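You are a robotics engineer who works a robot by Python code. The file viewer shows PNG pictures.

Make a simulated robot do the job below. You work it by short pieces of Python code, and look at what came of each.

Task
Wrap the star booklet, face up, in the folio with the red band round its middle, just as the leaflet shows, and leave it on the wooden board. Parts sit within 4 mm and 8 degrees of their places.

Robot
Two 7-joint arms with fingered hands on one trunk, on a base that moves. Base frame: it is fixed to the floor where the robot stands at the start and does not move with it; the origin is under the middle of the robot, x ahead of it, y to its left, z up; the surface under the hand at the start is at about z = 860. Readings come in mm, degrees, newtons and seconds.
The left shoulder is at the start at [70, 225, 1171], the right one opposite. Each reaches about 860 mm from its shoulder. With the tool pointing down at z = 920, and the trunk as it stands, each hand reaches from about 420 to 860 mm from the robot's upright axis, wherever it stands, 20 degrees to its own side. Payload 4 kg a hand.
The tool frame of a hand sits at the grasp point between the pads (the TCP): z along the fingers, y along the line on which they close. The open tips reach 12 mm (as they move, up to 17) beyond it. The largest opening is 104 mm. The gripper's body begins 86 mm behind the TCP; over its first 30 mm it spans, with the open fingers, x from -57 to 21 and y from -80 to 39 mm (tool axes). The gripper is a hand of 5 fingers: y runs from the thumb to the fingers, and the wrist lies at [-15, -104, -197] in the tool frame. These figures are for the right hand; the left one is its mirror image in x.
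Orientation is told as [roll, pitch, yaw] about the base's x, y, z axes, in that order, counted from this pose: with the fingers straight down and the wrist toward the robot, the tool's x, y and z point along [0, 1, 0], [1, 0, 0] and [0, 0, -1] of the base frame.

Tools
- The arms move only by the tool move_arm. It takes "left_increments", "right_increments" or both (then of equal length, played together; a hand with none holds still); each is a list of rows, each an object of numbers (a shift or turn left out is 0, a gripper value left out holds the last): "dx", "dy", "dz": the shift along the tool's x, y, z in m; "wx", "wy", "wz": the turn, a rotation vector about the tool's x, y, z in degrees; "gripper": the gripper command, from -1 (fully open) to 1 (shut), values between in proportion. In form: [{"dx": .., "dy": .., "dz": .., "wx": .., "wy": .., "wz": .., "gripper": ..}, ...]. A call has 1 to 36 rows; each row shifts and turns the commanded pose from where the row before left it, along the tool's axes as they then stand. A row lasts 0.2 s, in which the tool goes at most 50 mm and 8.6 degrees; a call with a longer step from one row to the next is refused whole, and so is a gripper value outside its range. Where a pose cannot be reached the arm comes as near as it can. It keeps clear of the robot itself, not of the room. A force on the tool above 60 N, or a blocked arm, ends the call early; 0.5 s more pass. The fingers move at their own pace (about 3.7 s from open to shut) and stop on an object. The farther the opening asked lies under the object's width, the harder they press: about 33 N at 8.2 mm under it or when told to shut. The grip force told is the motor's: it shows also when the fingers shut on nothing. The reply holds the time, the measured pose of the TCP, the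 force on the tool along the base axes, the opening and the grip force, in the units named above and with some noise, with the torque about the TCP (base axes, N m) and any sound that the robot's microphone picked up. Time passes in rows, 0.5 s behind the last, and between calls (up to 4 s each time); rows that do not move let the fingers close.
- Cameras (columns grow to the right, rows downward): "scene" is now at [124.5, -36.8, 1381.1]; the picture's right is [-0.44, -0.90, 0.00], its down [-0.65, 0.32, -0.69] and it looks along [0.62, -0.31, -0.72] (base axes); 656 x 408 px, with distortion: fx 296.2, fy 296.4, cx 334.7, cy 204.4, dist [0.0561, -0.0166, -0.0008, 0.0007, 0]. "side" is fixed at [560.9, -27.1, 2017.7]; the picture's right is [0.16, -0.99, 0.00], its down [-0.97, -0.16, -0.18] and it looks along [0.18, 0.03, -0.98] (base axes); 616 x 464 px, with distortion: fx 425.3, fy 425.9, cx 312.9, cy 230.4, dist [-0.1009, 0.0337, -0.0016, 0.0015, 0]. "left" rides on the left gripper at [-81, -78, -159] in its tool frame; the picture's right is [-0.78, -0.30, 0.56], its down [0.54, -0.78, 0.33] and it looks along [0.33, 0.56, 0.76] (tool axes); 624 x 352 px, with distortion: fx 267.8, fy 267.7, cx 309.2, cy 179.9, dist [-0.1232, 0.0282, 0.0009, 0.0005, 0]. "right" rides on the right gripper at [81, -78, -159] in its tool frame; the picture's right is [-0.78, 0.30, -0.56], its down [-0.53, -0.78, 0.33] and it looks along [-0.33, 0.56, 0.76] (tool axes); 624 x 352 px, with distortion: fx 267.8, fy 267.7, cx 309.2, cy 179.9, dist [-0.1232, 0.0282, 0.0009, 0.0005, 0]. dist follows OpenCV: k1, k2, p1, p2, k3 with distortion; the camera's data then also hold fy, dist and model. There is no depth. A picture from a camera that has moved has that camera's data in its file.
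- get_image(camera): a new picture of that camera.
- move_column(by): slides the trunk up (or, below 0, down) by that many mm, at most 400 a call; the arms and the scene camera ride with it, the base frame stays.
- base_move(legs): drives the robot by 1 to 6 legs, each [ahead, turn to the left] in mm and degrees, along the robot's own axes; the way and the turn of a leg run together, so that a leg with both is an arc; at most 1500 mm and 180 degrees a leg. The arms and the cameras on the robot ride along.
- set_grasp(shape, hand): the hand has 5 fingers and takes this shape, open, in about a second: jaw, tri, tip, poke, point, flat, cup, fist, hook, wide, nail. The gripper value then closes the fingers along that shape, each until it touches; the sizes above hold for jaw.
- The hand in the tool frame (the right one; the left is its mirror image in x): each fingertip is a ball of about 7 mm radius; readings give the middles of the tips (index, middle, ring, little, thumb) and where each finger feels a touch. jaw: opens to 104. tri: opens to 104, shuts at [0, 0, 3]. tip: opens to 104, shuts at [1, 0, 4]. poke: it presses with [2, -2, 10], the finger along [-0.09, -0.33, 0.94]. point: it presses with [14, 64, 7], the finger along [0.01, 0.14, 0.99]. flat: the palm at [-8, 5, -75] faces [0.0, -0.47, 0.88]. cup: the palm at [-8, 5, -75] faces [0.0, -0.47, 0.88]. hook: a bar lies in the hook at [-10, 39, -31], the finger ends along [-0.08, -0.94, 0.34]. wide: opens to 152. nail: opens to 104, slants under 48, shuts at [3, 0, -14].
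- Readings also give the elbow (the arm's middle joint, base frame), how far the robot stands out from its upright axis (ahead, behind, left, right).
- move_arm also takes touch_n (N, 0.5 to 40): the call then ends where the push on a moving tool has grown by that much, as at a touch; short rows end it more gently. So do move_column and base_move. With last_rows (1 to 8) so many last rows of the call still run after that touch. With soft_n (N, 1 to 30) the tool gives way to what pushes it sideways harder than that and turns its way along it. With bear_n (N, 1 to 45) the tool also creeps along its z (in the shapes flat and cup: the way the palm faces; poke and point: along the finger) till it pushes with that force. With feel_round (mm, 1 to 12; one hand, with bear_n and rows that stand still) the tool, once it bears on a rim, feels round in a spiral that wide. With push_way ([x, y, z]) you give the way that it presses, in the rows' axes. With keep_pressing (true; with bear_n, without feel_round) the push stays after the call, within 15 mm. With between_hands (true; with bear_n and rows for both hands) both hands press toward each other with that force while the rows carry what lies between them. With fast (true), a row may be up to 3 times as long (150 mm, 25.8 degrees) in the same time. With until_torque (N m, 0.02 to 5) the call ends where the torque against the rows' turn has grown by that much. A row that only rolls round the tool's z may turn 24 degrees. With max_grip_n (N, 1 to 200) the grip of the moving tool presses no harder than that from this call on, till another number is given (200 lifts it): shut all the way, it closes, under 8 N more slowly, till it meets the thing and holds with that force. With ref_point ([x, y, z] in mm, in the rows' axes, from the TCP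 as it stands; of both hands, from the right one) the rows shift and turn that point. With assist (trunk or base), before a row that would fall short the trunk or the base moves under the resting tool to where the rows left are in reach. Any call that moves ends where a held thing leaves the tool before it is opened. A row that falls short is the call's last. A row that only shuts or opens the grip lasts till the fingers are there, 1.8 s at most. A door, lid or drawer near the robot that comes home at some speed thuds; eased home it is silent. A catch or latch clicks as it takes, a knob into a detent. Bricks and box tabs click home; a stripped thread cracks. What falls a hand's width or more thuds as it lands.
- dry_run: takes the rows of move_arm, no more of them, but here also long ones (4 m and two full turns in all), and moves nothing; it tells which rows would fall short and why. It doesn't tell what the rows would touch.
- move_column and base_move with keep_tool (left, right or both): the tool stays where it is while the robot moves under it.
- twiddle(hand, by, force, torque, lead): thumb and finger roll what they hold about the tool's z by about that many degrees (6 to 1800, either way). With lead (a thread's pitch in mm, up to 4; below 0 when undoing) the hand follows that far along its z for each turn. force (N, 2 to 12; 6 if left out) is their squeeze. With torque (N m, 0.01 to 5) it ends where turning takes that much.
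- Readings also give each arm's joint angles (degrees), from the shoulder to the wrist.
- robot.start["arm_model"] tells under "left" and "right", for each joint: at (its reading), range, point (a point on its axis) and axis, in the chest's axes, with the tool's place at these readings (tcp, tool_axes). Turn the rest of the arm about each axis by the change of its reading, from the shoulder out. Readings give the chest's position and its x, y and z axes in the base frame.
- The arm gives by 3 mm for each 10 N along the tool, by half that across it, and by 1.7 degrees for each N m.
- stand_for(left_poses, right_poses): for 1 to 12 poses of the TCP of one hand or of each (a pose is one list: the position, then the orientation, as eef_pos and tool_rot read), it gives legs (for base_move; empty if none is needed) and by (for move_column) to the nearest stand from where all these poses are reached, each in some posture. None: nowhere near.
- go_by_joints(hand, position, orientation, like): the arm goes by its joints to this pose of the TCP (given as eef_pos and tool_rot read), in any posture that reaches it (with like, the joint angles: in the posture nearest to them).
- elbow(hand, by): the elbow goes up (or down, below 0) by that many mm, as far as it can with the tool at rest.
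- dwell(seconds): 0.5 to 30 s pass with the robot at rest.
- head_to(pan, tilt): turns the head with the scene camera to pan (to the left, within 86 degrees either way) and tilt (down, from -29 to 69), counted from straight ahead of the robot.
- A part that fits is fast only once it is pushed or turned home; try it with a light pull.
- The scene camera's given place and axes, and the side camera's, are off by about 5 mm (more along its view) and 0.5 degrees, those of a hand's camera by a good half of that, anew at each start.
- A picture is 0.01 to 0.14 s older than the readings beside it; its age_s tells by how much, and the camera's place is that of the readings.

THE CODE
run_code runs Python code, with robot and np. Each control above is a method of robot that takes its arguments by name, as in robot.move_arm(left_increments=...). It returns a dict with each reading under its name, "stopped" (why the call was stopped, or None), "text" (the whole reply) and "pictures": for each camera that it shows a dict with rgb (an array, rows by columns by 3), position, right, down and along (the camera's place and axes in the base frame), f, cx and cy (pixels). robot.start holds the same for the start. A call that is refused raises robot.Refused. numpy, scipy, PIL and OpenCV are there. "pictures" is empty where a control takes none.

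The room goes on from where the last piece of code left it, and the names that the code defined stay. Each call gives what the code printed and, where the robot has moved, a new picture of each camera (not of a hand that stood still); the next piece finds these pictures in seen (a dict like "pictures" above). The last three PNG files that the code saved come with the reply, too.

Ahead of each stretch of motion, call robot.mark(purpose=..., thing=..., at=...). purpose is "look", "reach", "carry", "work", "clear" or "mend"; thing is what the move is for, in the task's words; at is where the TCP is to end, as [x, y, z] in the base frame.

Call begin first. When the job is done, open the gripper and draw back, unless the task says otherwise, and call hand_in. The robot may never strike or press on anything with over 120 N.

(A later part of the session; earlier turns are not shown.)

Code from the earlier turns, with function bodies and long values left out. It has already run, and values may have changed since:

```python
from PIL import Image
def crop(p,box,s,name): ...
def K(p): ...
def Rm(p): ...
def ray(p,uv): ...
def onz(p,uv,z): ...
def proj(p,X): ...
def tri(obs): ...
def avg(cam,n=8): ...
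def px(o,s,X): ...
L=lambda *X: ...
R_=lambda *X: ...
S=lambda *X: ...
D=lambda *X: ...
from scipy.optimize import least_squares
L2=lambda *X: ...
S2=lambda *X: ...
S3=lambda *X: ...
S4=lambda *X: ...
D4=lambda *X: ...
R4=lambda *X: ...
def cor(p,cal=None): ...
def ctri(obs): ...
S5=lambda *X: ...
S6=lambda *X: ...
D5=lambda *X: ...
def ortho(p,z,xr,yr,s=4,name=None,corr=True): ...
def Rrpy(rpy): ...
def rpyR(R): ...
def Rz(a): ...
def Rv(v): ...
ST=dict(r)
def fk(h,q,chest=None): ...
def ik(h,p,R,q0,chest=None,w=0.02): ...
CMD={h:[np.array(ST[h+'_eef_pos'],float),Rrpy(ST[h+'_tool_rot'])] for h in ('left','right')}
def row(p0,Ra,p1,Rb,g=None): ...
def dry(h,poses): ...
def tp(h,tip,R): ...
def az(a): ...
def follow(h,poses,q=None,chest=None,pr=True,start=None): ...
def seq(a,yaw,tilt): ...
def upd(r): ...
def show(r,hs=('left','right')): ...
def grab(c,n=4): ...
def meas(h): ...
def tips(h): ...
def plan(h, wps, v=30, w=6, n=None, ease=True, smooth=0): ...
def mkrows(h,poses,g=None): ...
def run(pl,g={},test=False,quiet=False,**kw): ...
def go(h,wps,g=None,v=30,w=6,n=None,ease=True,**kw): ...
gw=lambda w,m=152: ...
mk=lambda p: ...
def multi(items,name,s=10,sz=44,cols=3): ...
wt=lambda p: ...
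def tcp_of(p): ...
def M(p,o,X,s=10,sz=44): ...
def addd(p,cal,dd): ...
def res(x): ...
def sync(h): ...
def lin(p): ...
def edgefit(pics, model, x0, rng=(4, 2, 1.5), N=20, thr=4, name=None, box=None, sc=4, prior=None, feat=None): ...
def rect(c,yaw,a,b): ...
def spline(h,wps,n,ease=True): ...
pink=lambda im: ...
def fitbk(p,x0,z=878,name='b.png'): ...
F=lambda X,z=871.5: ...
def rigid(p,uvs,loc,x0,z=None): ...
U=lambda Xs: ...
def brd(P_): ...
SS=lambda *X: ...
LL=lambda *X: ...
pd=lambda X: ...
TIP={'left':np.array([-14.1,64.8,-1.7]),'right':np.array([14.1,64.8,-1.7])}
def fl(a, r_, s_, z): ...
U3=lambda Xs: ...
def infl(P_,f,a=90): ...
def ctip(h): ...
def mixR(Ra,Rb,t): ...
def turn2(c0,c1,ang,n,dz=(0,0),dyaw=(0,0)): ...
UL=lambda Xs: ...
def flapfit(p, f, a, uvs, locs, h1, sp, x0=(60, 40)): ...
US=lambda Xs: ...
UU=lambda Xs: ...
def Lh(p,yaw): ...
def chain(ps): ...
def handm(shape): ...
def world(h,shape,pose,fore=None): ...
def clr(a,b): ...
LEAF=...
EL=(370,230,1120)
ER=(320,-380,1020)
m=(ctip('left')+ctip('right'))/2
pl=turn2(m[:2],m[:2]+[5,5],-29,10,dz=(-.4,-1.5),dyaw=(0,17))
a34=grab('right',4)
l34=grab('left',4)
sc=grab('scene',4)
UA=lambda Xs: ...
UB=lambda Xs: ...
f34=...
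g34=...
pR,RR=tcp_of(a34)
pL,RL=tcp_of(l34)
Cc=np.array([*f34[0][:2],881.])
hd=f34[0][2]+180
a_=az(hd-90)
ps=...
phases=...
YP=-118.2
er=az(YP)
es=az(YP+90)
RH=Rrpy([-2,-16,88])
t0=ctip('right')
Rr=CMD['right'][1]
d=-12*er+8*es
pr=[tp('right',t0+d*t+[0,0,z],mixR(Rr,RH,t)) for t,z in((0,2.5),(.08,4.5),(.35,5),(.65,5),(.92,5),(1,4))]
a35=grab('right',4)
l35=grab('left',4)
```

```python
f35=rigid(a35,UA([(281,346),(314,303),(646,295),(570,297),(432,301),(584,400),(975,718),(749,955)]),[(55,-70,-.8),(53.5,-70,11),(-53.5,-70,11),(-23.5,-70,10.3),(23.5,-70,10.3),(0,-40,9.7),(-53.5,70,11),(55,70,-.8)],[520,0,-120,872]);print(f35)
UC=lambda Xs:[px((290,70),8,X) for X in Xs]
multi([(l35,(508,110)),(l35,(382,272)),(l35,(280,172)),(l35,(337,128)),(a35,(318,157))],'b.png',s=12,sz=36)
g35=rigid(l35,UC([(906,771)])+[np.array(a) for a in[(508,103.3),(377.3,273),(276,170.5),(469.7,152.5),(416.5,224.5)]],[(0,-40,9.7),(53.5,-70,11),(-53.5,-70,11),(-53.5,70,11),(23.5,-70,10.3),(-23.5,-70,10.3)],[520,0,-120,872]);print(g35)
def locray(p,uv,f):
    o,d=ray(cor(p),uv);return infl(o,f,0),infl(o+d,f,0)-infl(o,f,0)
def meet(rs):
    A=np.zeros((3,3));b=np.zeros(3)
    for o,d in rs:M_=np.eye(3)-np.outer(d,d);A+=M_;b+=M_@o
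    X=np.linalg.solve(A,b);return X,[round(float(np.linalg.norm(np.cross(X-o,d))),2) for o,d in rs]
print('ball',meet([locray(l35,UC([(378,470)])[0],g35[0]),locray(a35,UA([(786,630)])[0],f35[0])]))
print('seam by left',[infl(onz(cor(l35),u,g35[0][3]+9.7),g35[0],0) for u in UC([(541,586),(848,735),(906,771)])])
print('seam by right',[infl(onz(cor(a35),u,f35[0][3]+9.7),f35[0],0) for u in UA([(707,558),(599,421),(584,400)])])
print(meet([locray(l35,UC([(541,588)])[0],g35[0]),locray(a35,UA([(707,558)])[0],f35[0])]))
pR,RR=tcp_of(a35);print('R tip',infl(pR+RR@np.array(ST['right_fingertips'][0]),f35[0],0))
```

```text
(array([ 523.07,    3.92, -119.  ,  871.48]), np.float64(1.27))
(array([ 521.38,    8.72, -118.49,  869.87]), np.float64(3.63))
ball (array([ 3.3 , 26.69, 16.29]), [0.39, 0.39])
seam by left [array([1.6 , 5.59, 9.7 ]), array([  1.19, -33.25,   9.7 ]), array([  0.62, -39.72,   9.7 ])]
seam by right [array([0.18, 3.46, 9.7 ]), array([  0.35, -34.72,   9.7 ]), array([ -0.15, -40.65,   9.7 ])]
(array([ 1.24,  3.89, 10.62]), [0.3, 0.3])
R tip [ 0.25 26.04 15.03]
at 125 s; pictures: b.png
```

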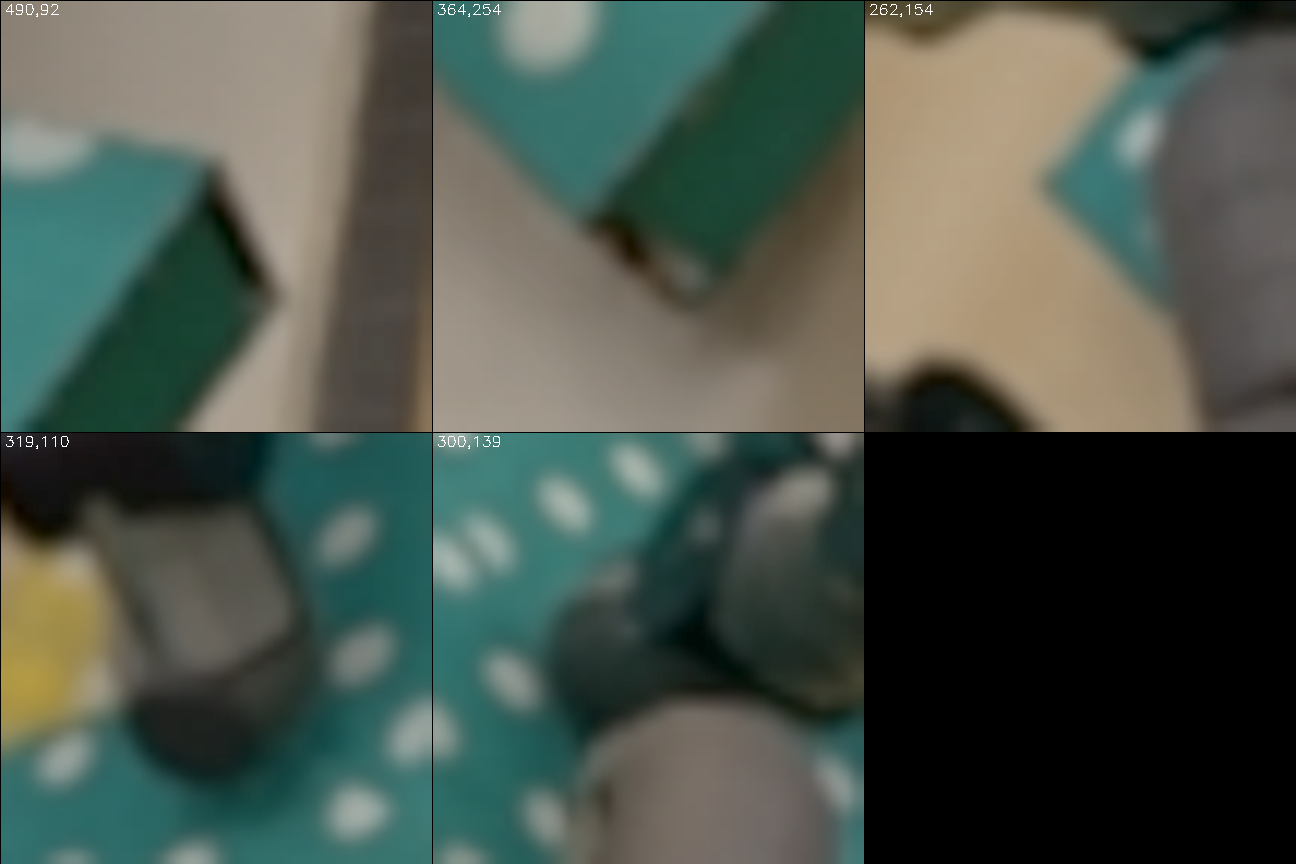

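```python
t0=ctip('right');d=-1.5*er+2.5*es
r=run({'right':[tp('right',t0+d*t+[0,0,z],RH) for t,z in((.7,.7),(1,0),(1,-2),(1,-3.5))]})
robot.mark(purpose="clear",thing="folio's first big flap",at=[float(a) for a in CMD['left'][0]+[0,0,11]])
p0,Rl=CMD['left']
r=run({'left':[(p0+[-1,1,z],Rl) for z in (2,5,8,11)]});print(r['text'])
a36=grab('right',4);l36=grab('left',4)
crop(a36,(120,0,420,260),4,'c.png');crop(l36,(260,50,540,300),4,'a.png')
```

```text
stopped: None t 126.3
right_eef_pos: [560.8, -71.3, 866.4]
right_tool_rot: [-2.2, -16.2, 88.2]
right_ft_force: [-0.4, -0.8, 4.7]
right_ft_torque: [0.31, 0.01, 0.04]
right_grip_width: 0.1
right_grip_force: 0.1
right_fingertips: [[13.3, 63.9, -1.3], [-10.3, -6.9, -56.2], [-22.8, -9.8, -63.4], [-37.4, -10.3, -66.8], [18.3, 30.1, -27.6]]
right_touch: [[14.4, 62.3, 3.6], -, -, -, -]
right_joint angles: [57.9, 36.0, -64.5, 80.1, 108.7, -57.9, -63.9]
right joints allow a turn about the tool's z of: [210.0, -120.0]
chest position: [-1.1, -0.6, 1173.9]
right cmd [560.65 -68.4  867.25] [ -2. -16.  88.]
stopped: None t 127.6
left_eef_pos: [549.1, 68.1, 877.6]
left_tool_rot: [1.7, -13.1, -53.3]
left_ft_force: [-0.4, -0.7, 0.4]
left_ft_torque: [0.0, -0.02, -0.04]
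left_grip_width: 96.1
left_grip_force: 0.1
left_fingertips: [[-14.0, 61.7, 0.2], [9.3, -6.9, -57.4], [24.7, -10.6, -63.0], [37.0, -9.0, -66.8], [-17.7, 30.5, -27.5]]
left_joint angles: [68.4, 45.6, -84.9, 105.1, 61.7, -34.6, 12.3]
left joints allow a turn about the tool's z of: [180.0, -160.0]
chest position: [-0.8, -0.4, 1173.7]
left cmd [548.84  66.67 878.5 ] [  1.6 -13.6 -53.4]
time_s: 127.6
left_eef_pos: [549.1, 68.1, 877.6]
left_tool_rot: [1.7, -13.1, -53.3]
left_ft_force: [-0.4, -0.7, 0.4]
left_ft_torque: [0.0, -0.02, -0.04]
left_grip_width: 96.1
left_grip_force: 0.1
left_shape: point
left_fingertips: [[-14.0, 61.7, 0.2], [9.3, -6.9, -57.4], [24.7, -10.6, -63.0], [37.0, -9.0, -66.8], [-17.7, 30.5, -27.5]]
left_joint angles: [68.4, 45.6, -84.9, 105.1, 61.7, -34.6, 12.3]
left_elbow: [299.2, 446.9, 1085.1]
right_eef_pos: [559.5, -71.7, 867.6]
right_tool_rot: [-2.1, -16.4, 88.3]
right_ft_force: [-0.4, 1.3, 5.7]
right_ft_torque: [0.29, 0.04, 0.02]
right_grip_width: 95.8
right_grip_force: 0.1
right_shape: point
right_fingertips: [[14.5, 64.1, -1.2], [-10.3, -6.9, -56.2], [-22.8, -9.8, -63.4], [-37.4, -10.3, -66.8], [18.3, 30.1, -27.6]]
right_touch: [[14.4, 60.6, 3.9], -, -, -, -]
right_joint angles: [57.9, 36.0, -64.5, 80.2, 108.8, -57.8, -63.8]
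right_elbow: [308.1, -403.4, 1031.6]
left joints allow a turn about the tool's z of: [180.0, -160.0]
trunk travel left (down, up): [-668.0, 272.0]
robot x, y, heading: [1.8, -2.0, 0.1]
stands out: [620.0, 270.0, 515.0, 484.0]
chest position: [-0.8, -0.4, 1173.7]
chest axes: [[1.0, 0.0002, 0.0005], [-0.0002, 1.0, 0.0], [-0.0005, 0.0, 1.0]]
head pan, tilt: [-0.1, 45.9]
at 128 s; pictures: scene, right, left, side, c.png, a.png
```

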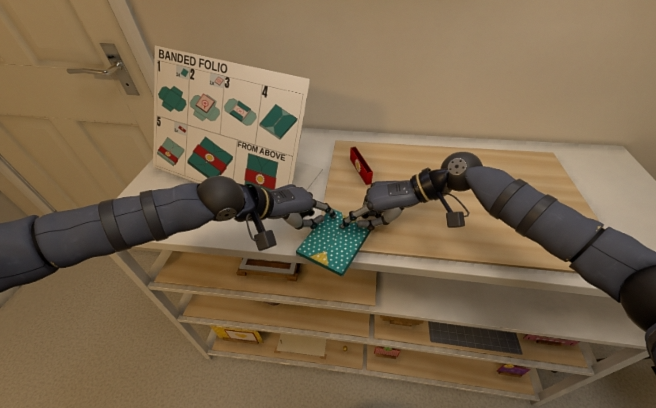

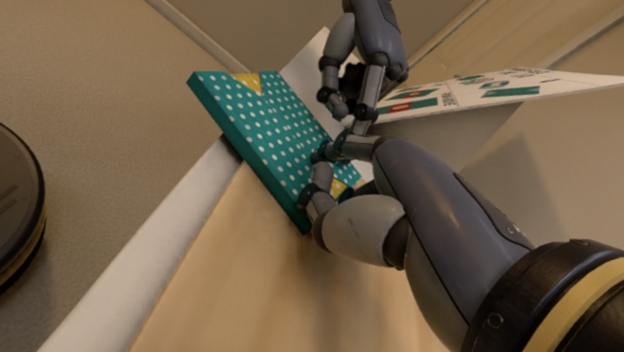

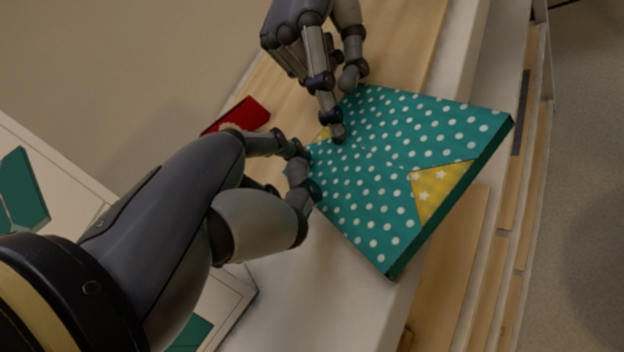

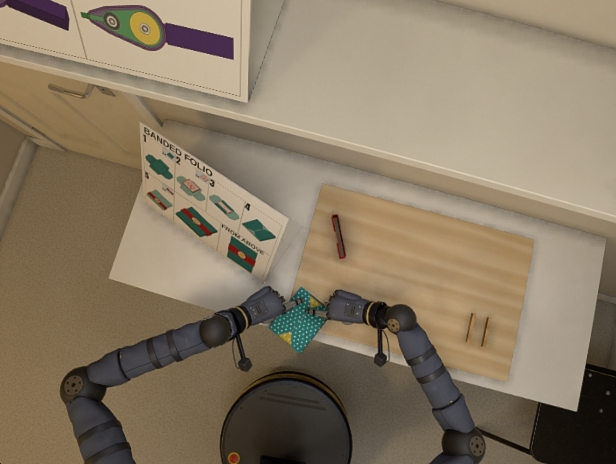

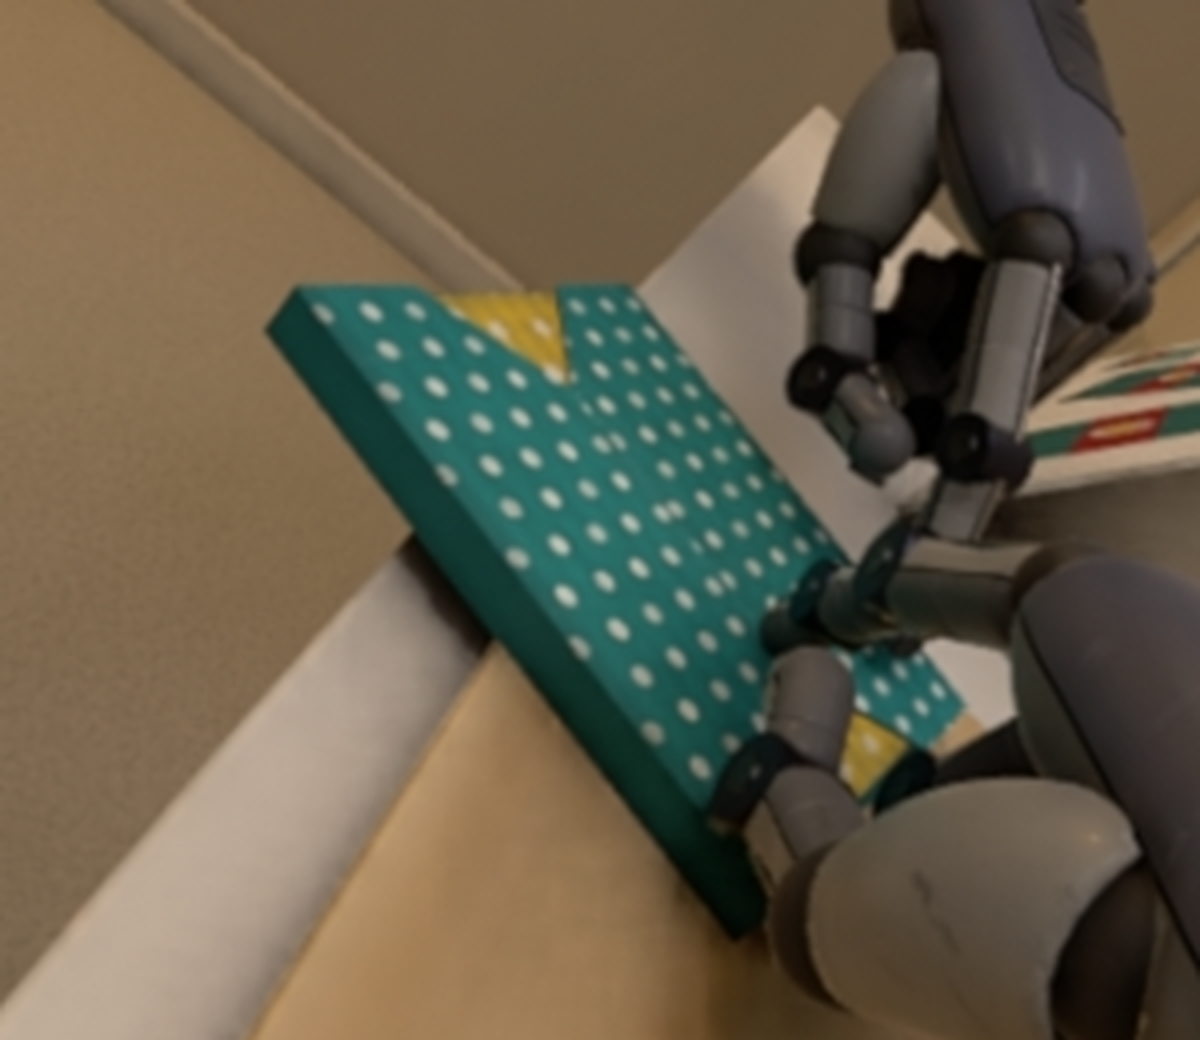

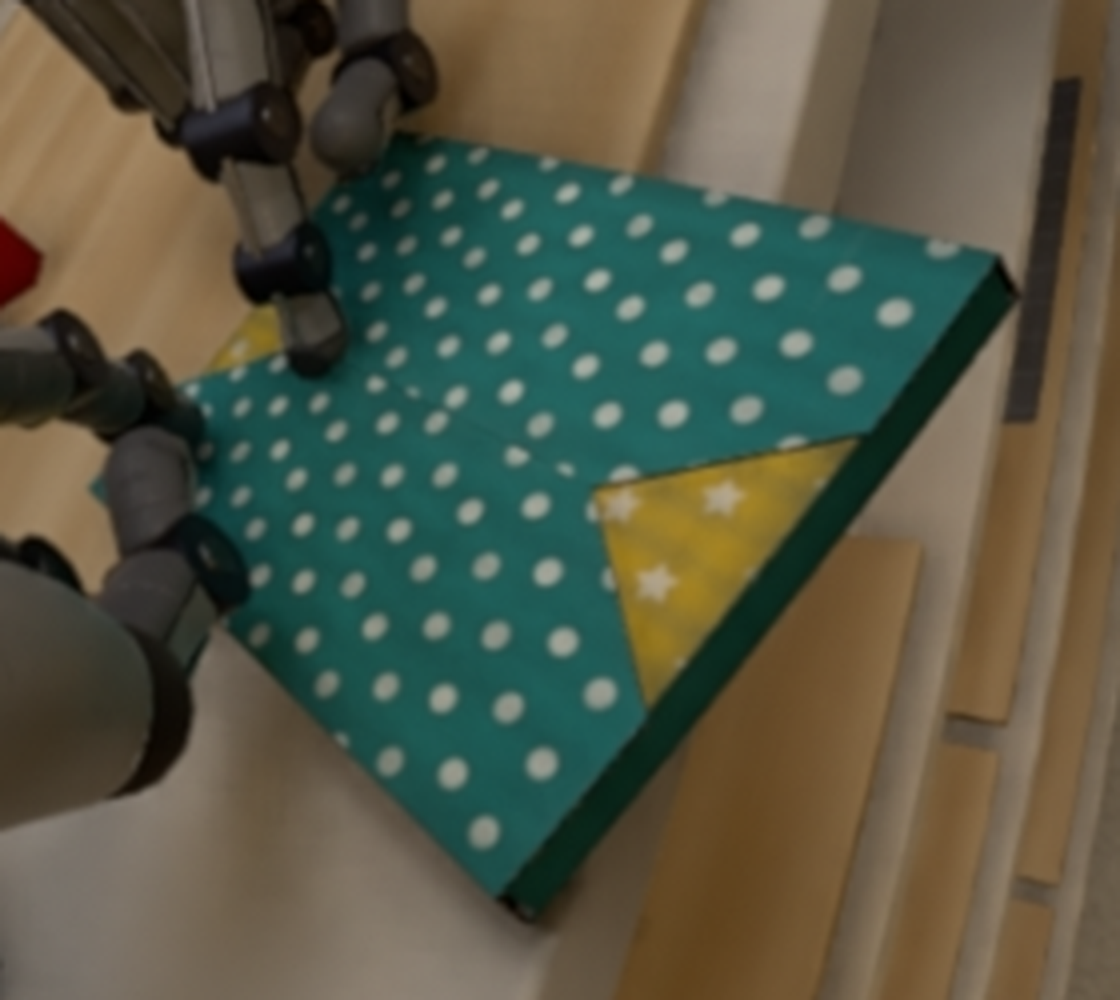

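```python
BC=np.array([754.5,-59.7,0]);nb=az(109.6);ab=az(19.6)
RT=Rrpy([-5,-10,-10])
Rw=world('right','point',meas('right'),ST['right_elbow'])
def check(ps,shape,q=None):
    q=np.array(ST['left_joint angles']) if q is None else q
    for a,b in ps:
        q,e=ik('left',a,b,q);Lw=world('left',shape,(a,b),fk('left',q)[2][3]-[0,0,30])
        print(np.round(a),np.round(rpyR(b)),'leaf',clr(Lw,LEAF)[0],'right',clr(Lw,Rw),round(e,1))
st=BC+26*nb+[0,0,902]
pl=spline('left',[tp('left',[590,4,935],Rrpy([-1,-12,-35])),tp('left',[665,-12,945],RT),tp('left',st+[-10,3,14],RT),tp('left',st,RT)],14)
check(pl,'point');run({'left':pl},test=True)
check([tp('left',BC-6*nb+[0,0,904],RT),tp('left',BC-36*nb+5*ab+[0,0,889],Rrpy([-10,-9,-20])),tp('left',[715,-8,889],RT)],'point')
```

```text
[548.  65. 885.] [  1. -13. -51.] leaf 39 right (20, [574.0, 10.0, 907.0]) 0.0
[547.  63. 894.] [  1. -13. -48.] leaf 44 right (24, [579.0, 8.0, 909.0]) 0.0
[547.  60. 905.] [  0. -13. -44.] leaf 50 right (29, [582.0, 7.0, 920.0]) 0.0
[547.  56. 915.] [ -0. -12. -39.] leaf 55 right (36, [586.0, 6.0, 929.0]) 0.0
[547.  50. 920.] [ -1. -12. -34.] leaf 60 right (41, [591.0, 4.0, 935.0]) 0.0
[552.  43. 924.] [ -2. -12. -27.] leaf 60 right (42, [547.0, 20.0, 957.0]) 0.0
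[564.  34. 928.] [ -4. -11. -20.] leaf 55 right (40, [562.0, 11.0, 961.0]) 0.0
[581.  24. 930.] [ -4. -10. -14.] leaf 47 right (43, [582.0, 2.0, 963.0]) 0.0
[599.  15. 931.] [ -5. -10. -10.] leaf 39 right (41, [601.0, -7.0, 964.0]) 0.0
[619.   8. 929.] [ -5. -10. -10.] leaf 31 right (39, [607.0, -12.0, 973.0]) 0.0
[645.   0. 919.] [ -5. -10. -10.] leaf 22 right (39, [618.0, -16.0, 974.0]) 0.0
[667.  -5. 908.] [ -5. -10. -10.] leaf 22 right (42, [635.0, -19.0, 968.0]) 0.0
[679.  -9. 898.] [ -5. -10. -10.] leaf 23 right (43, [637.0, -16.0, 968.0]) 0.0
[686. -11. 888.] [ -5. -10. -10.] leaf 25 right (43, [639.0, -15.0, 963.0]) 0.0
every row is in reach
[697. -41. 890.] [ -5. -10. -10.] leaf 53 right (28, [646.0, -41.0, 970.0]) 0.0
[716. -57. 875.] [-10.  -9. -20.] leaf 37 right (34, [591.0, -71.0, 1041.0]) 0.0
[655.  17. 875.] [ -5. -10. -10.] leaf 8 right (45, [529.0, -33.0, 1034.0]) 0.0
at 128 s; pictures: scene, side
```

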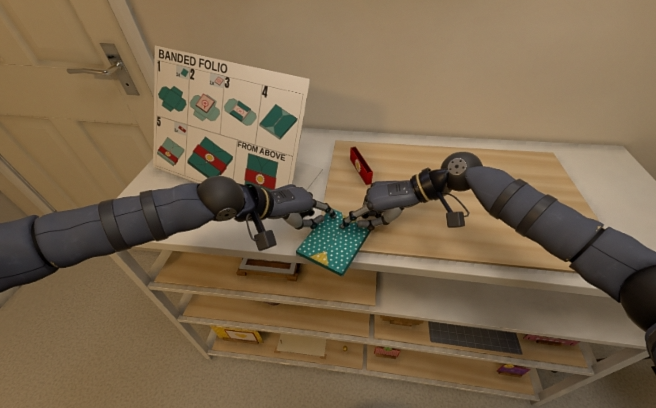

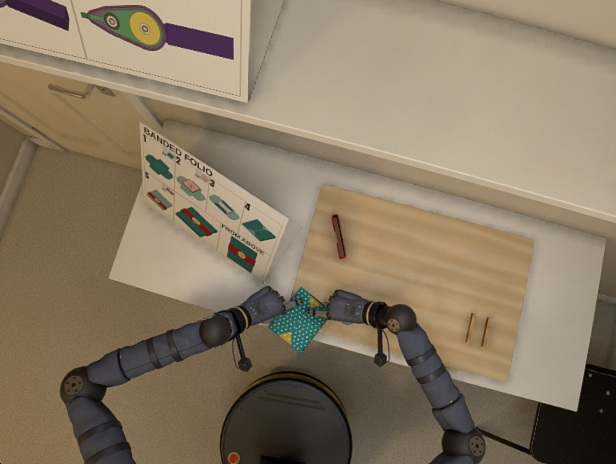

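```python
RT=Rrpy([-5,-10,-6])
robot.mark(purpose="reach",thing="red band",at=[float(a) for a in tp('left',st,RT)[0]])
pl=spline('left',[tp('left',[590,4,935],Rrpy([-1,-12,-35])),tp('left',[665,-12,945],RT),tp('left',st+[-10,3,14],RT),tp('left',st,RT)],14)
check(pl[8:]+[tp('left',BC-5*nb+[0,0,904],RT)],'point')
r=run({'left':pl});print(r['right_ft_force'],r['right_eef_pos'])
l37=grab('left',4);sc=grab('scene',4)
crop(l37,(230,60,430,240),5,'a.png')
pL,RL=tcp_of(l37);print(pL+RL@np.array(ST['left_fingertips'][0]),tips('left')[0],st)
```

```text
[595.  13. 931.] [ -5. -10.  -7.] leaf 45 right (38, [599.0, -9.0, 964.0]) 0.0
[614.   4. 929.] [ -5. -10.  -6.] leaf 38 right (34, [603.0, -16.0, 974.0]) 0.0
[641.  -3. 921.] [ -5. -10.  -6.] leaf 28 right (33, [615.0, -21.0, 975.0]) 0.0
[664.  -9. 909.] [ -5. -10.  -6.] leaf 28 right (35, [627.0, -22.0, 974.0]) 0.0
[678. -13. 898.] [ -5. -10.  -6.] leaf 30 right (36, [631.0, -21.0, 973.0]) 0.0
[684. -15. 888.] [ -5. -10.  -6.] leaf 32 right (36, [638.0, -23.0, 963.0]) 0.0
[695. -44. 890.] [ -5. -10.  -6.] leaf 59 right (23, [644.0, -48.0, 970.0]) 0.0
stopped: None t 130.9
left_eef_pos: [685.6, -14.6, 886.6]
left_tool_rot: [-4.5, -9.8, -6.3]
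left_ft_force: [-0.4, -0.6, 0.2]
left_ft_torque: [-0.02, 0.02, 0.04]
left_grip_width: 0.0
left_grip_force: 0.0
left_fingertips: [[-13.7, 61.6, -0.1], [9.3, -6.9, -57.4], [24.7, -10.6, -63.0], [37.0, -9.0, -66.8], [-17.7, 30.5, -27.5]]
left_joint angles: [68.9, 13.9, -77.1, 74.8, 30.9, -61.3, 62.5]
left joints allow a turn about the tool's z of: [90.0, -80.0]
chest position: [-0.2, -1.0, 1173.0]
left cmd [684.27 -14.77 887.87] [ -5. -10.  -6.]
[-0.7, -1.0, 6.1] [561.3, -71.1, 867.0]
[744.51 -32.98 897.78] [744.24 -34.81 898.24] [745.78 -35.21 902.  ]
at 131 s; pictures: scene, right, left, side, a.png
```

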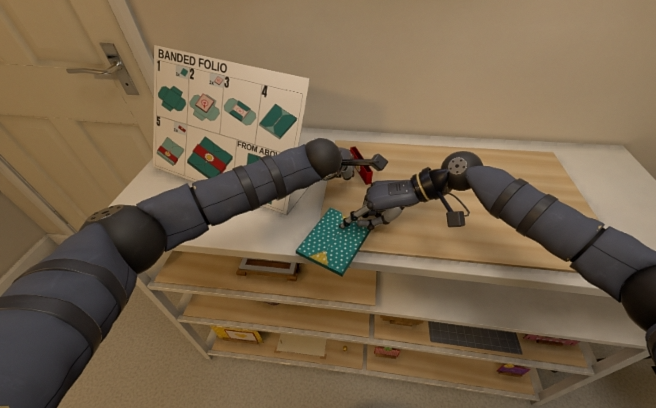

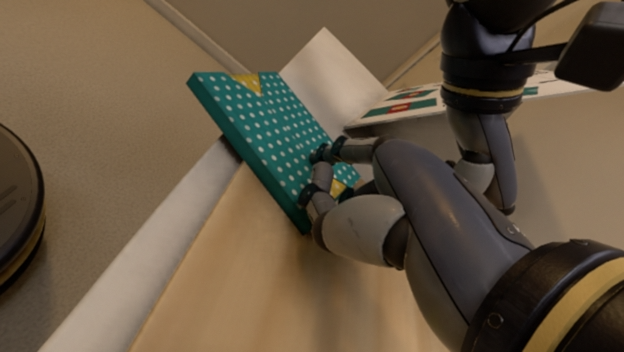

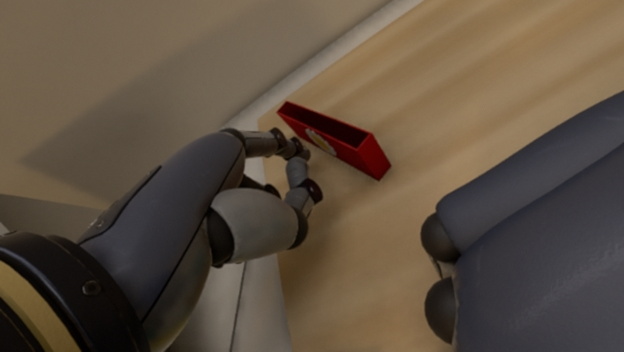

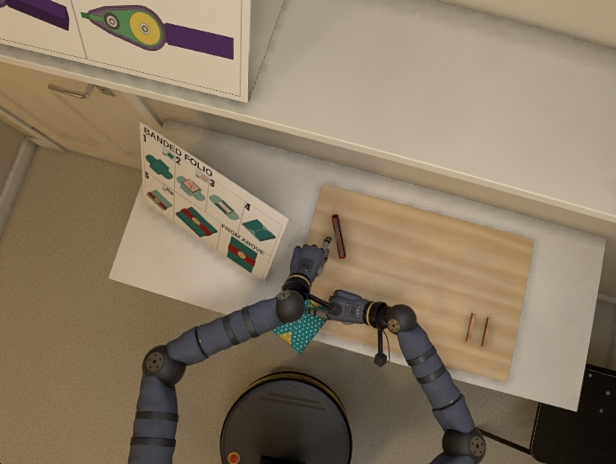

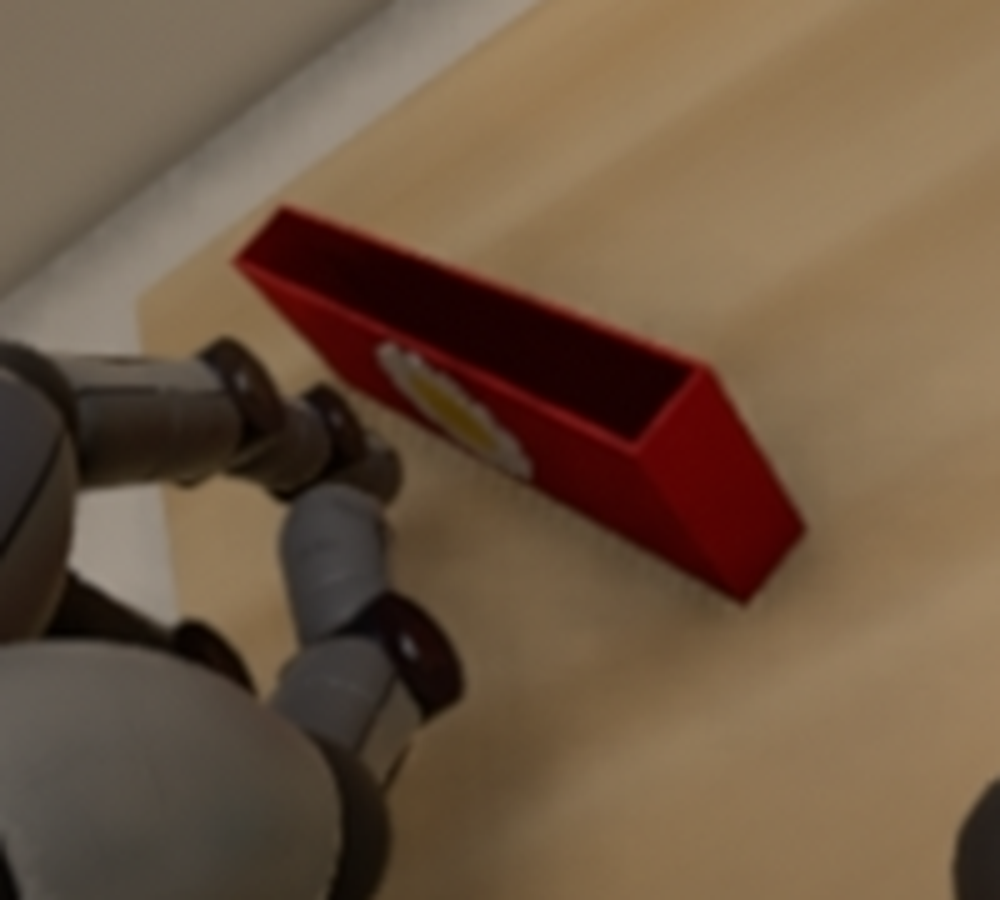

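```python
UD=lambda Xs:[px((230,60),5,X) for X in Xs]
def boxfit(p,uvs,sg,x0):
    q=cor(p)
    f=lambda x:np.concatenate([(proj(q,(np.array(sg)*[x[4]/2,x[5]/2,x[6]])@Rz(x[2]).T+[x[0],x[1],x[3]])-np.array(uvs)).ravel(),[(x[4]-x0[4])*2]])
    s=least_squares(f,x0);return s.x,abs(s.fun).max()
print(boxfit(l37,UD([(229,262),(284,203),(708,365),(636,453),(746,608),(809,530)]),[(1,1,1),(1,-1,1),(-1,-1,1),(-1,1,1),(-1,1,0),(-1,-1,0)],[755,-58,19.6,869,117,15.8,40]))
robot.mark(purpose="work",thing="red band",at=[float(a) for a in tp('left',BC-5*nb+[0,0,909],RT)[0]])
RT2=Rrpy([-8,-10,-12])
pl=[tp('left',BC+n_*nb+2*ab+[0,0,z],mixR(RT,RT2,i/6)) for i,(n_,z) in enumerate(((22,904),(17,905.5),(12,906.5),(7,907.5),(2,908.5),(-2,909),(-5,909.5)))]
r=run({'left':pl});print(r['right_ft_force'],r['right_eef_pos'])
l38=grab('left',4)
crop(l38,(230,60,430,240),5,'a.png')
```

```text
(array([758.52, -58.17,  19.87, 867.38, 117.  ,  15.71,  40.82]), np.float64(0.31094247139782283))
stopped: None t 132.6
left_eef_pos: [700.2, -35.7, 892.7]
left_tool_rot: [-7.6, -9.8, -12.1]
left_ft_force: [0.0, -0.2, 0.4]
left_ft_torque: [-0.02, 0.03, -0.01]
left_grip_width: 0.0
left_grip_force: 0.1
left_fingertips: [[-13.7, 61.6, -0.1], [9.3, -6.9, -57.4], [24.7, -10.6, -63.0], [37.0, -9.0, -66.8], [-17.7, 30.5, -27.5]]
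left_joint angles: [69.7, 11.6, -75.5, 68.6, 37.5, -53.9, 53.6]
left joints allow a turn about the tool's z of: [70.0, -70.0]
chest position: [0.1, -0.6, 1172.9]
left cmd [699.11 -37.18 894.66] [ -8. -10. -12.]
[1.2, 0.7, 4.3] [561.9, -71.3, 867.0]
at 133 s; pictures: scene, left, side, a.png
```

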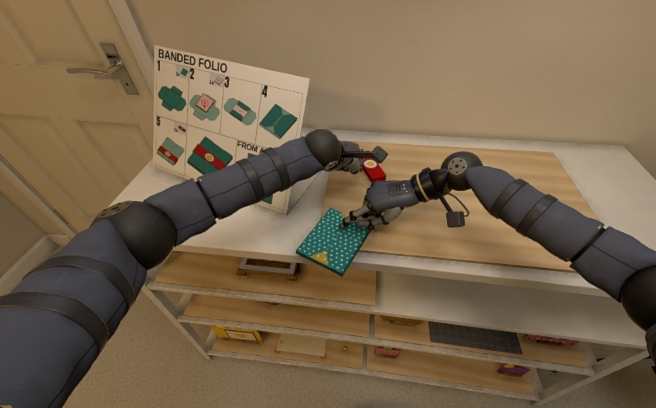

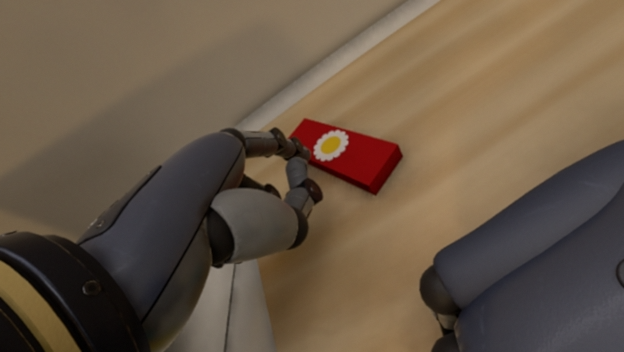

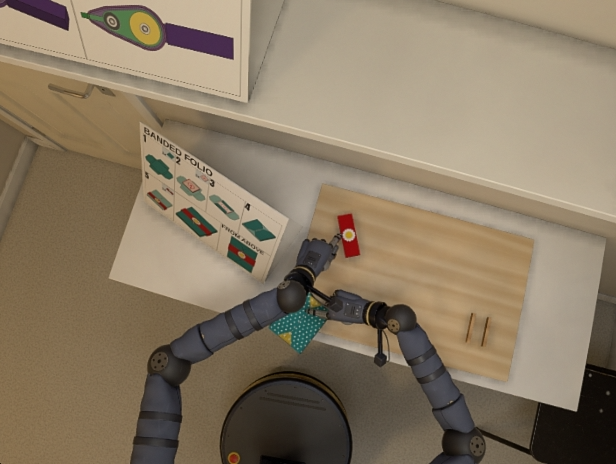

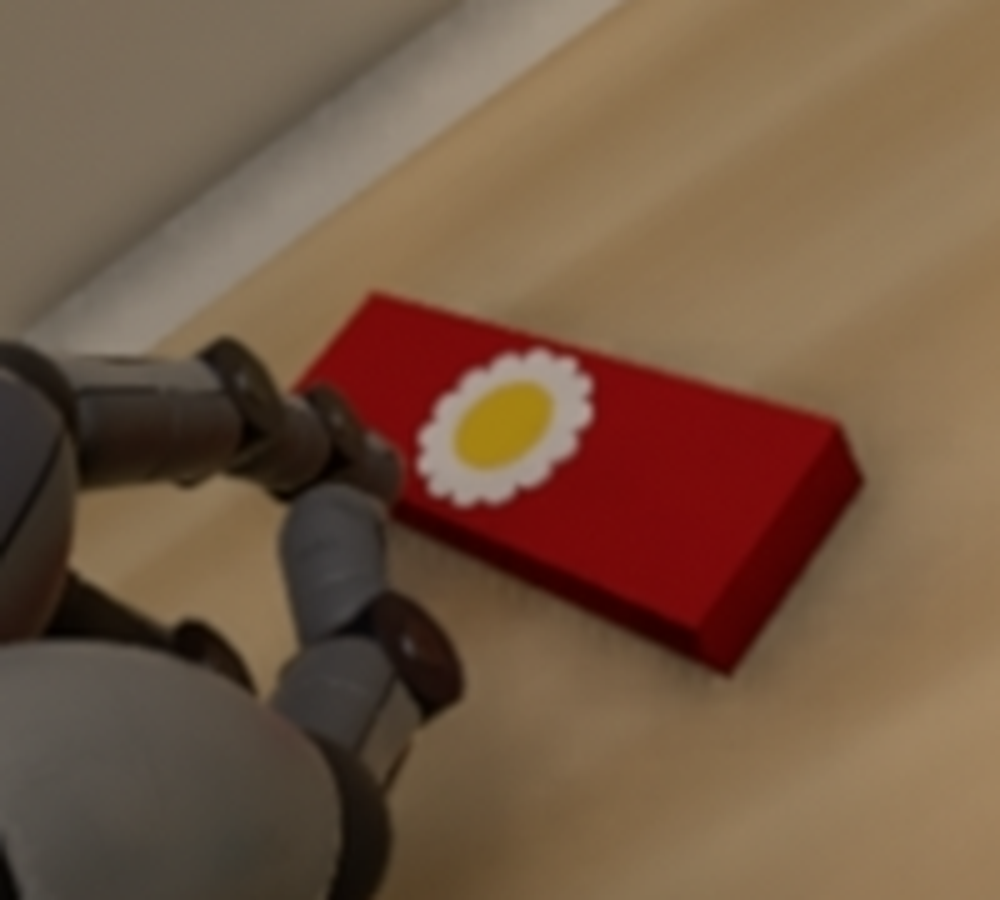

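```python
bf=boxfit(l38,UD([(372,289),(838,421),(697,629),(729,679),(866,481)]),[(1,-1,1),(-1,-1,1),(-1,1,1),(-1,1,0),(-1,-1,0)],[767,-85,19.6,869,117,40,15.8]);print(bf)
TIP['left']=np.array([-13.7,62,-0.2])
pL,RL=tcp_of(l38);tipc=pL+RL@np.array(ST['left_fingertips'][0]);offL=ctip('left')-tipc;print(tipc,offL)
bcen=np.array([bf[0][0],bf[0][1],bf[0][3]+15.8])+offL
A_=bcen-11*nb+3*ab+[0,0,6.5];RT3=Rrpy([-10,-9,-20]);RT4=Rrpy([-5,-10,8])
B_=np.array([716,-10,A_[2]])
pl=spline('left',[tp('left',A_+[-2,6,12],RT3),tp('left',A_+[0,0,2],RT3)],5)+[tp('left',A_+[0,0,z],RT3) for z in (-1,-3)]
check(pl[::2],'point')
robot.mark(purpose="reach",thing="red band",at=[float(a) for a in pl[-1][0]])
if run({'left':pl},test=True):
    r=run({'left':pl});print(r['right_ft_force'],r['right_eef_pos'])
pd_=spline('left',[tp('left',(A_+B_)/2+[0,0,-3],mixR(RT3,RT4,.5)),tp('left',B_+[0,0,-3],RT4)],12)
check(pd_[1::2],'point')
```

```text
(array([767.7 , -85.18,  19.85, 869.24, 117.  ,  40.26,  15.51]), np.float64(0.5306095515700235))
[756.92 -60.45 904.69] [-1.26 -2.59  2.81]
[704. -40. 895.] [ -9. -10. -14.] leaf 40 right (41, [658.0, -36.0, 970.0]) 0.0
[716. -53. 894.] [-10.  -9. -20.] leaf 37 right (49, [672.0, -43.0, 971.0]) 0.0
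[720. -64. 884.] [-10.  -9. -20.] leaf 41 right (40, [595.0, -77.0, 1051.0]) 0.0
[720. -64. 879.] [-10.  -9. -20.] leaf 40 right (35, [595.0, -77.0, 1046.0]) 0.0
every row is in reach
stopped: None t 134.9
left_eef_pos: [720.3, -63.2, 877.5]
left_tool_rot: [-9.5, -9.1, -20.2]
left_ft_force: [0.6, 0.1, 1.9]
left_ft_torque: [-0.06, -0.1, -0.02]
left_grip_width: 0.0
left_grip_force: 0.2
left_fingertips: [[-12.9, 62.8, -0.8], [9.3, -6.9, -57.4], [24.7, -10.6, -63.0], [37.0, -9.0, -66.8], [-17.7, 30.5, -27.5]]
left_touch: [[-13.1, 61.8, 5.3], -, -, -, -]
left_joint angles: [70.2, 5.3, -74.2, 53.3, 50.5, -44.0, 34.6]
left joints allow a turn about the tool's z of: [40.0, -60.0]
chest position: [-0.4, -0.8, 1172.9]
left cmd [720.4  -63.68 879.1 ] [-10.  -9. -20.]
[-0.5, 0.6, 5.2] [561.5, -71.4, 867.3]
[713. -57. 879.] [ -9.  -9. -17.] leaf 46 right (34, [588.0, -78.0, 1045.0]) 0.0
[700. -47. 879.] [ -9.  -9. -12.] leaf 50 right (32, [655.0, -45.0, 955.0]) 0.0
[686. -34. 879.] [-7. -9. -6.] leaf 48 right (24, [640.0, -39.0, 955.0]) 0.0
[672. -21. 879.] [-6. -9. -0.] leaf 42 right (21, [627.0, -32.0, 955.0]) 0.0
[660. -11. 879.] [ -6. -10.   5.] leaf 36 right (21, [616.0, -27.0, 954.0]) 0.0
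[654.  -5. 879.] [ -5. -10.   8.] leaf 31 right (21, [610.0, -24.0, 954.0]) 0.0
at 135 s; pictures: scene, left, side
```

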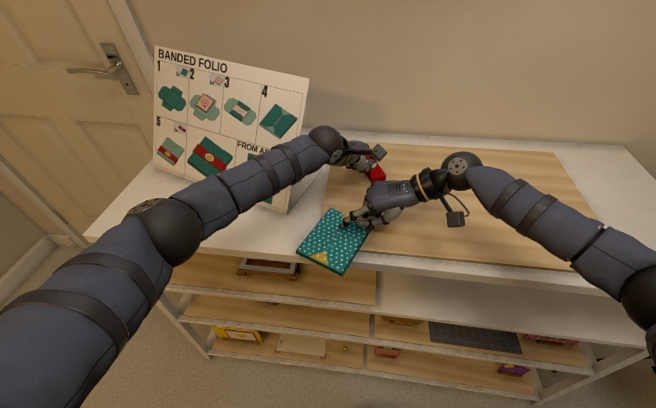

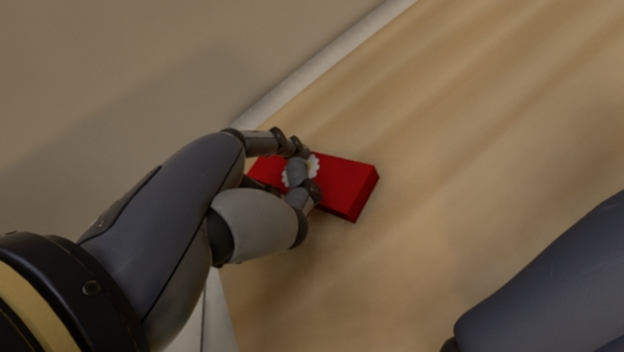

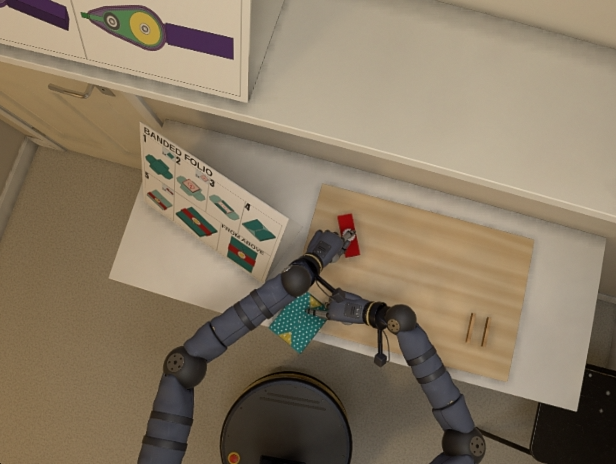

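```python
RT4=Rrpy([-5,-10,6])
pd_=spline('left',[tp('left',(A_+B_)/2+[0,0,-3],mixR(RT3,RT4,.5)),tp('left',B_+[0,0,-3],RT4)],13)
pd_=[(a-[0,0,1],b) for a,b in pd_]
robot.mark(purpose="work",thing="red band",at=[float(a) for a in pd_[-1][0]])
if run({'left':pd_},test=True):
    r=run({'left':pd_});print(r['right_ft_force'],r['right_eef_pos'])
l39=grab('left',4);sd=grab('side',4)
crop(l39,(200,80,440,280),4,'a.png');crop(sd,(290,200,380,300),9,'b.png')
```

```text
every row is in reach
stopped: None t 138.0
left_eef_pos: [653.0, -3.0, 878.8]
left_tool_rot: [-4.6, -10.2, 5.7]
left_ft_force: [1.2, -0.4, 2.5]
left_ft_torque: [-0.01, -0.16, -0.01]
left_grip_width: 96.0
left_grip_force: 0.0
left_fingertips: [[-13.3, 62.0, -1.5], [9.3, -6.9, -57.4], [24.7, -10.6, -63.0], [37.0, -9.0, -66.8], [-17.7, 30.5, -27.5]]
left_touch: [[-13.3, 61.2, 5.4], -, -, -, -]
left_joint angles: [66.2, 14.5, -77.8, 82.7, 22.1, -74.4, 77.6]
left joints allow a turn about the tool's z of: [120.0, -80.0]
chest position: [-0.2, -0.8, 1173.4]
left cmd [654.09  -2.8  878.21] [ -5. -10.   6.]
[-0.3, -0.2, 5.4] [561.8, -71.3, 867.3]
at 138 s; pictures: scene, left, side, a.png, b.png
```

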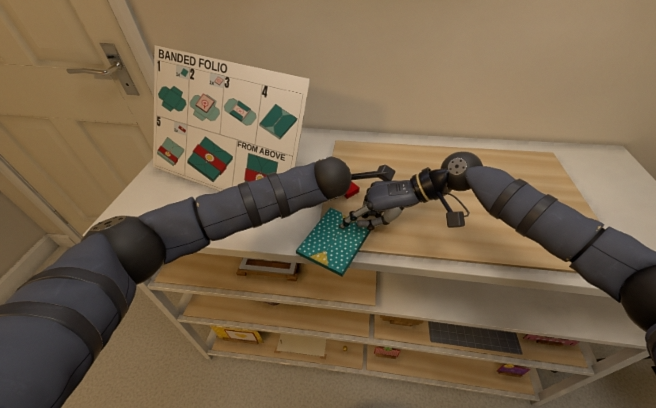

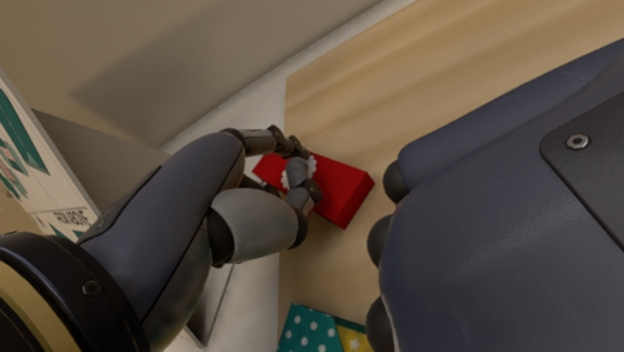

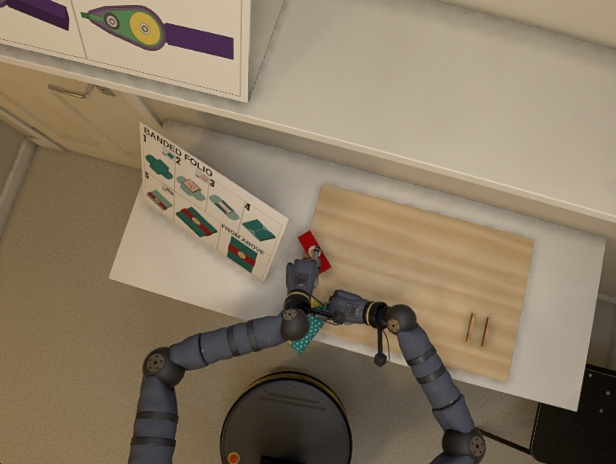

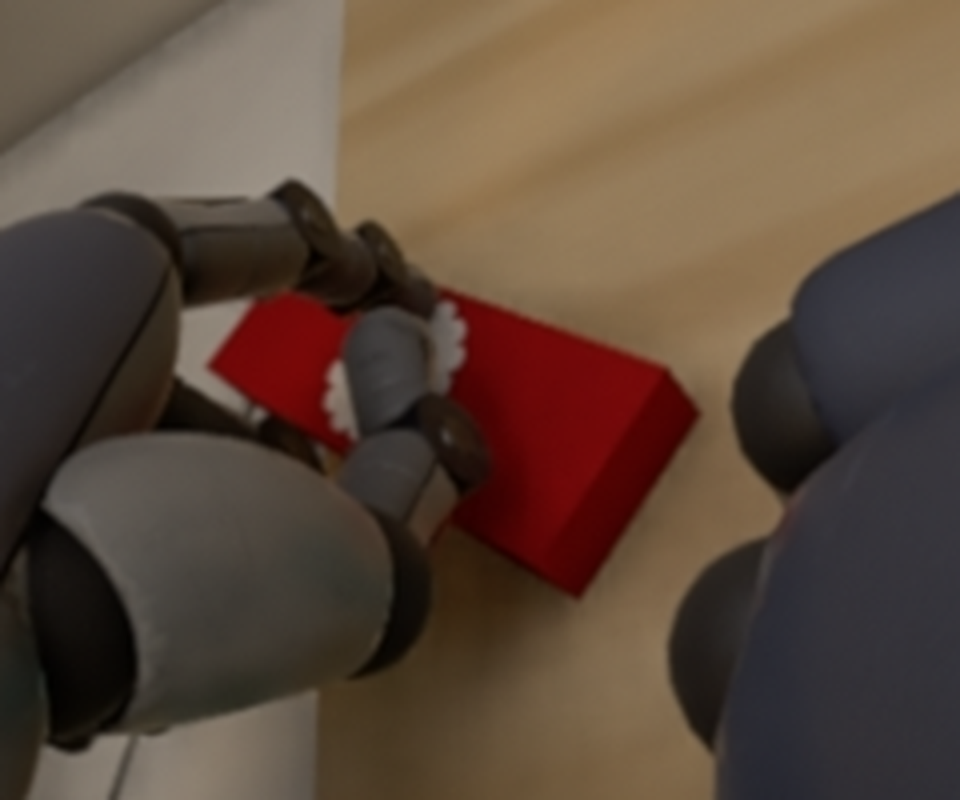

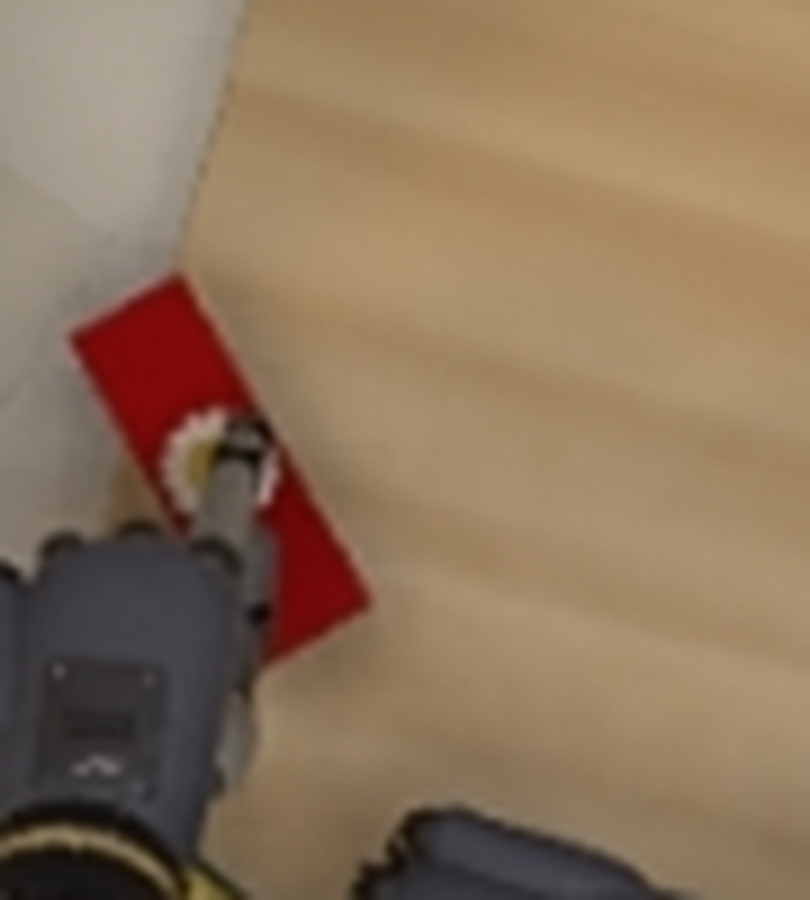

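```python
import inspect
sc40=grab('scene',4);sd40=grab('side',4);l40=grab('left',4);r40=grab('right',4)
crop(sc40,(100,60,480,330),3,'a.png')
crop(sd40,(200,150,440,330),5,'b.png')
im=np.vstack([l40['rgb'],r40['rgb']]);Image.fromarray(im).resize((1248,1408),Image.LANCZOS).save('c.png')
for k in ['left_eef_pos','left_tool_rot','left_joint angles','left_elbow','right_eef_pos','right_joint angles','right_elbow','chest position','trunk travel left (down, up)','robot x, y, heading','head pan, tilt']: print(k,ST[k])
```

```text
left_eef_pos [653.0, -3.0, 878.8]
left_tool_rot [-4.6, -10.2, 5.7]
left_joint angles [66.2, 14.5, -77.8, 82.7, 22.1, -74.4, 77.6]
left_elbow [370.5, 286.0, 1045.2]
right_eef_pos [561.8, -71.3, 867.3]
right_joint angles [57.9, 36.1, -64.5, 80.3, 108.8, -57.7, -63.7]
right_elbow [308.7, -404.9, 1036.2]
chest position [-0.2, -0.8, 1173.4]
trunk travel left (down, up) [-668.0, 272.0]
robot x, y, heading [1.8, -2.0, 0.1]
head pan, tilt [-0.1, 45.9]
at 138 s; pictures: a.png, b.png, c.png
```

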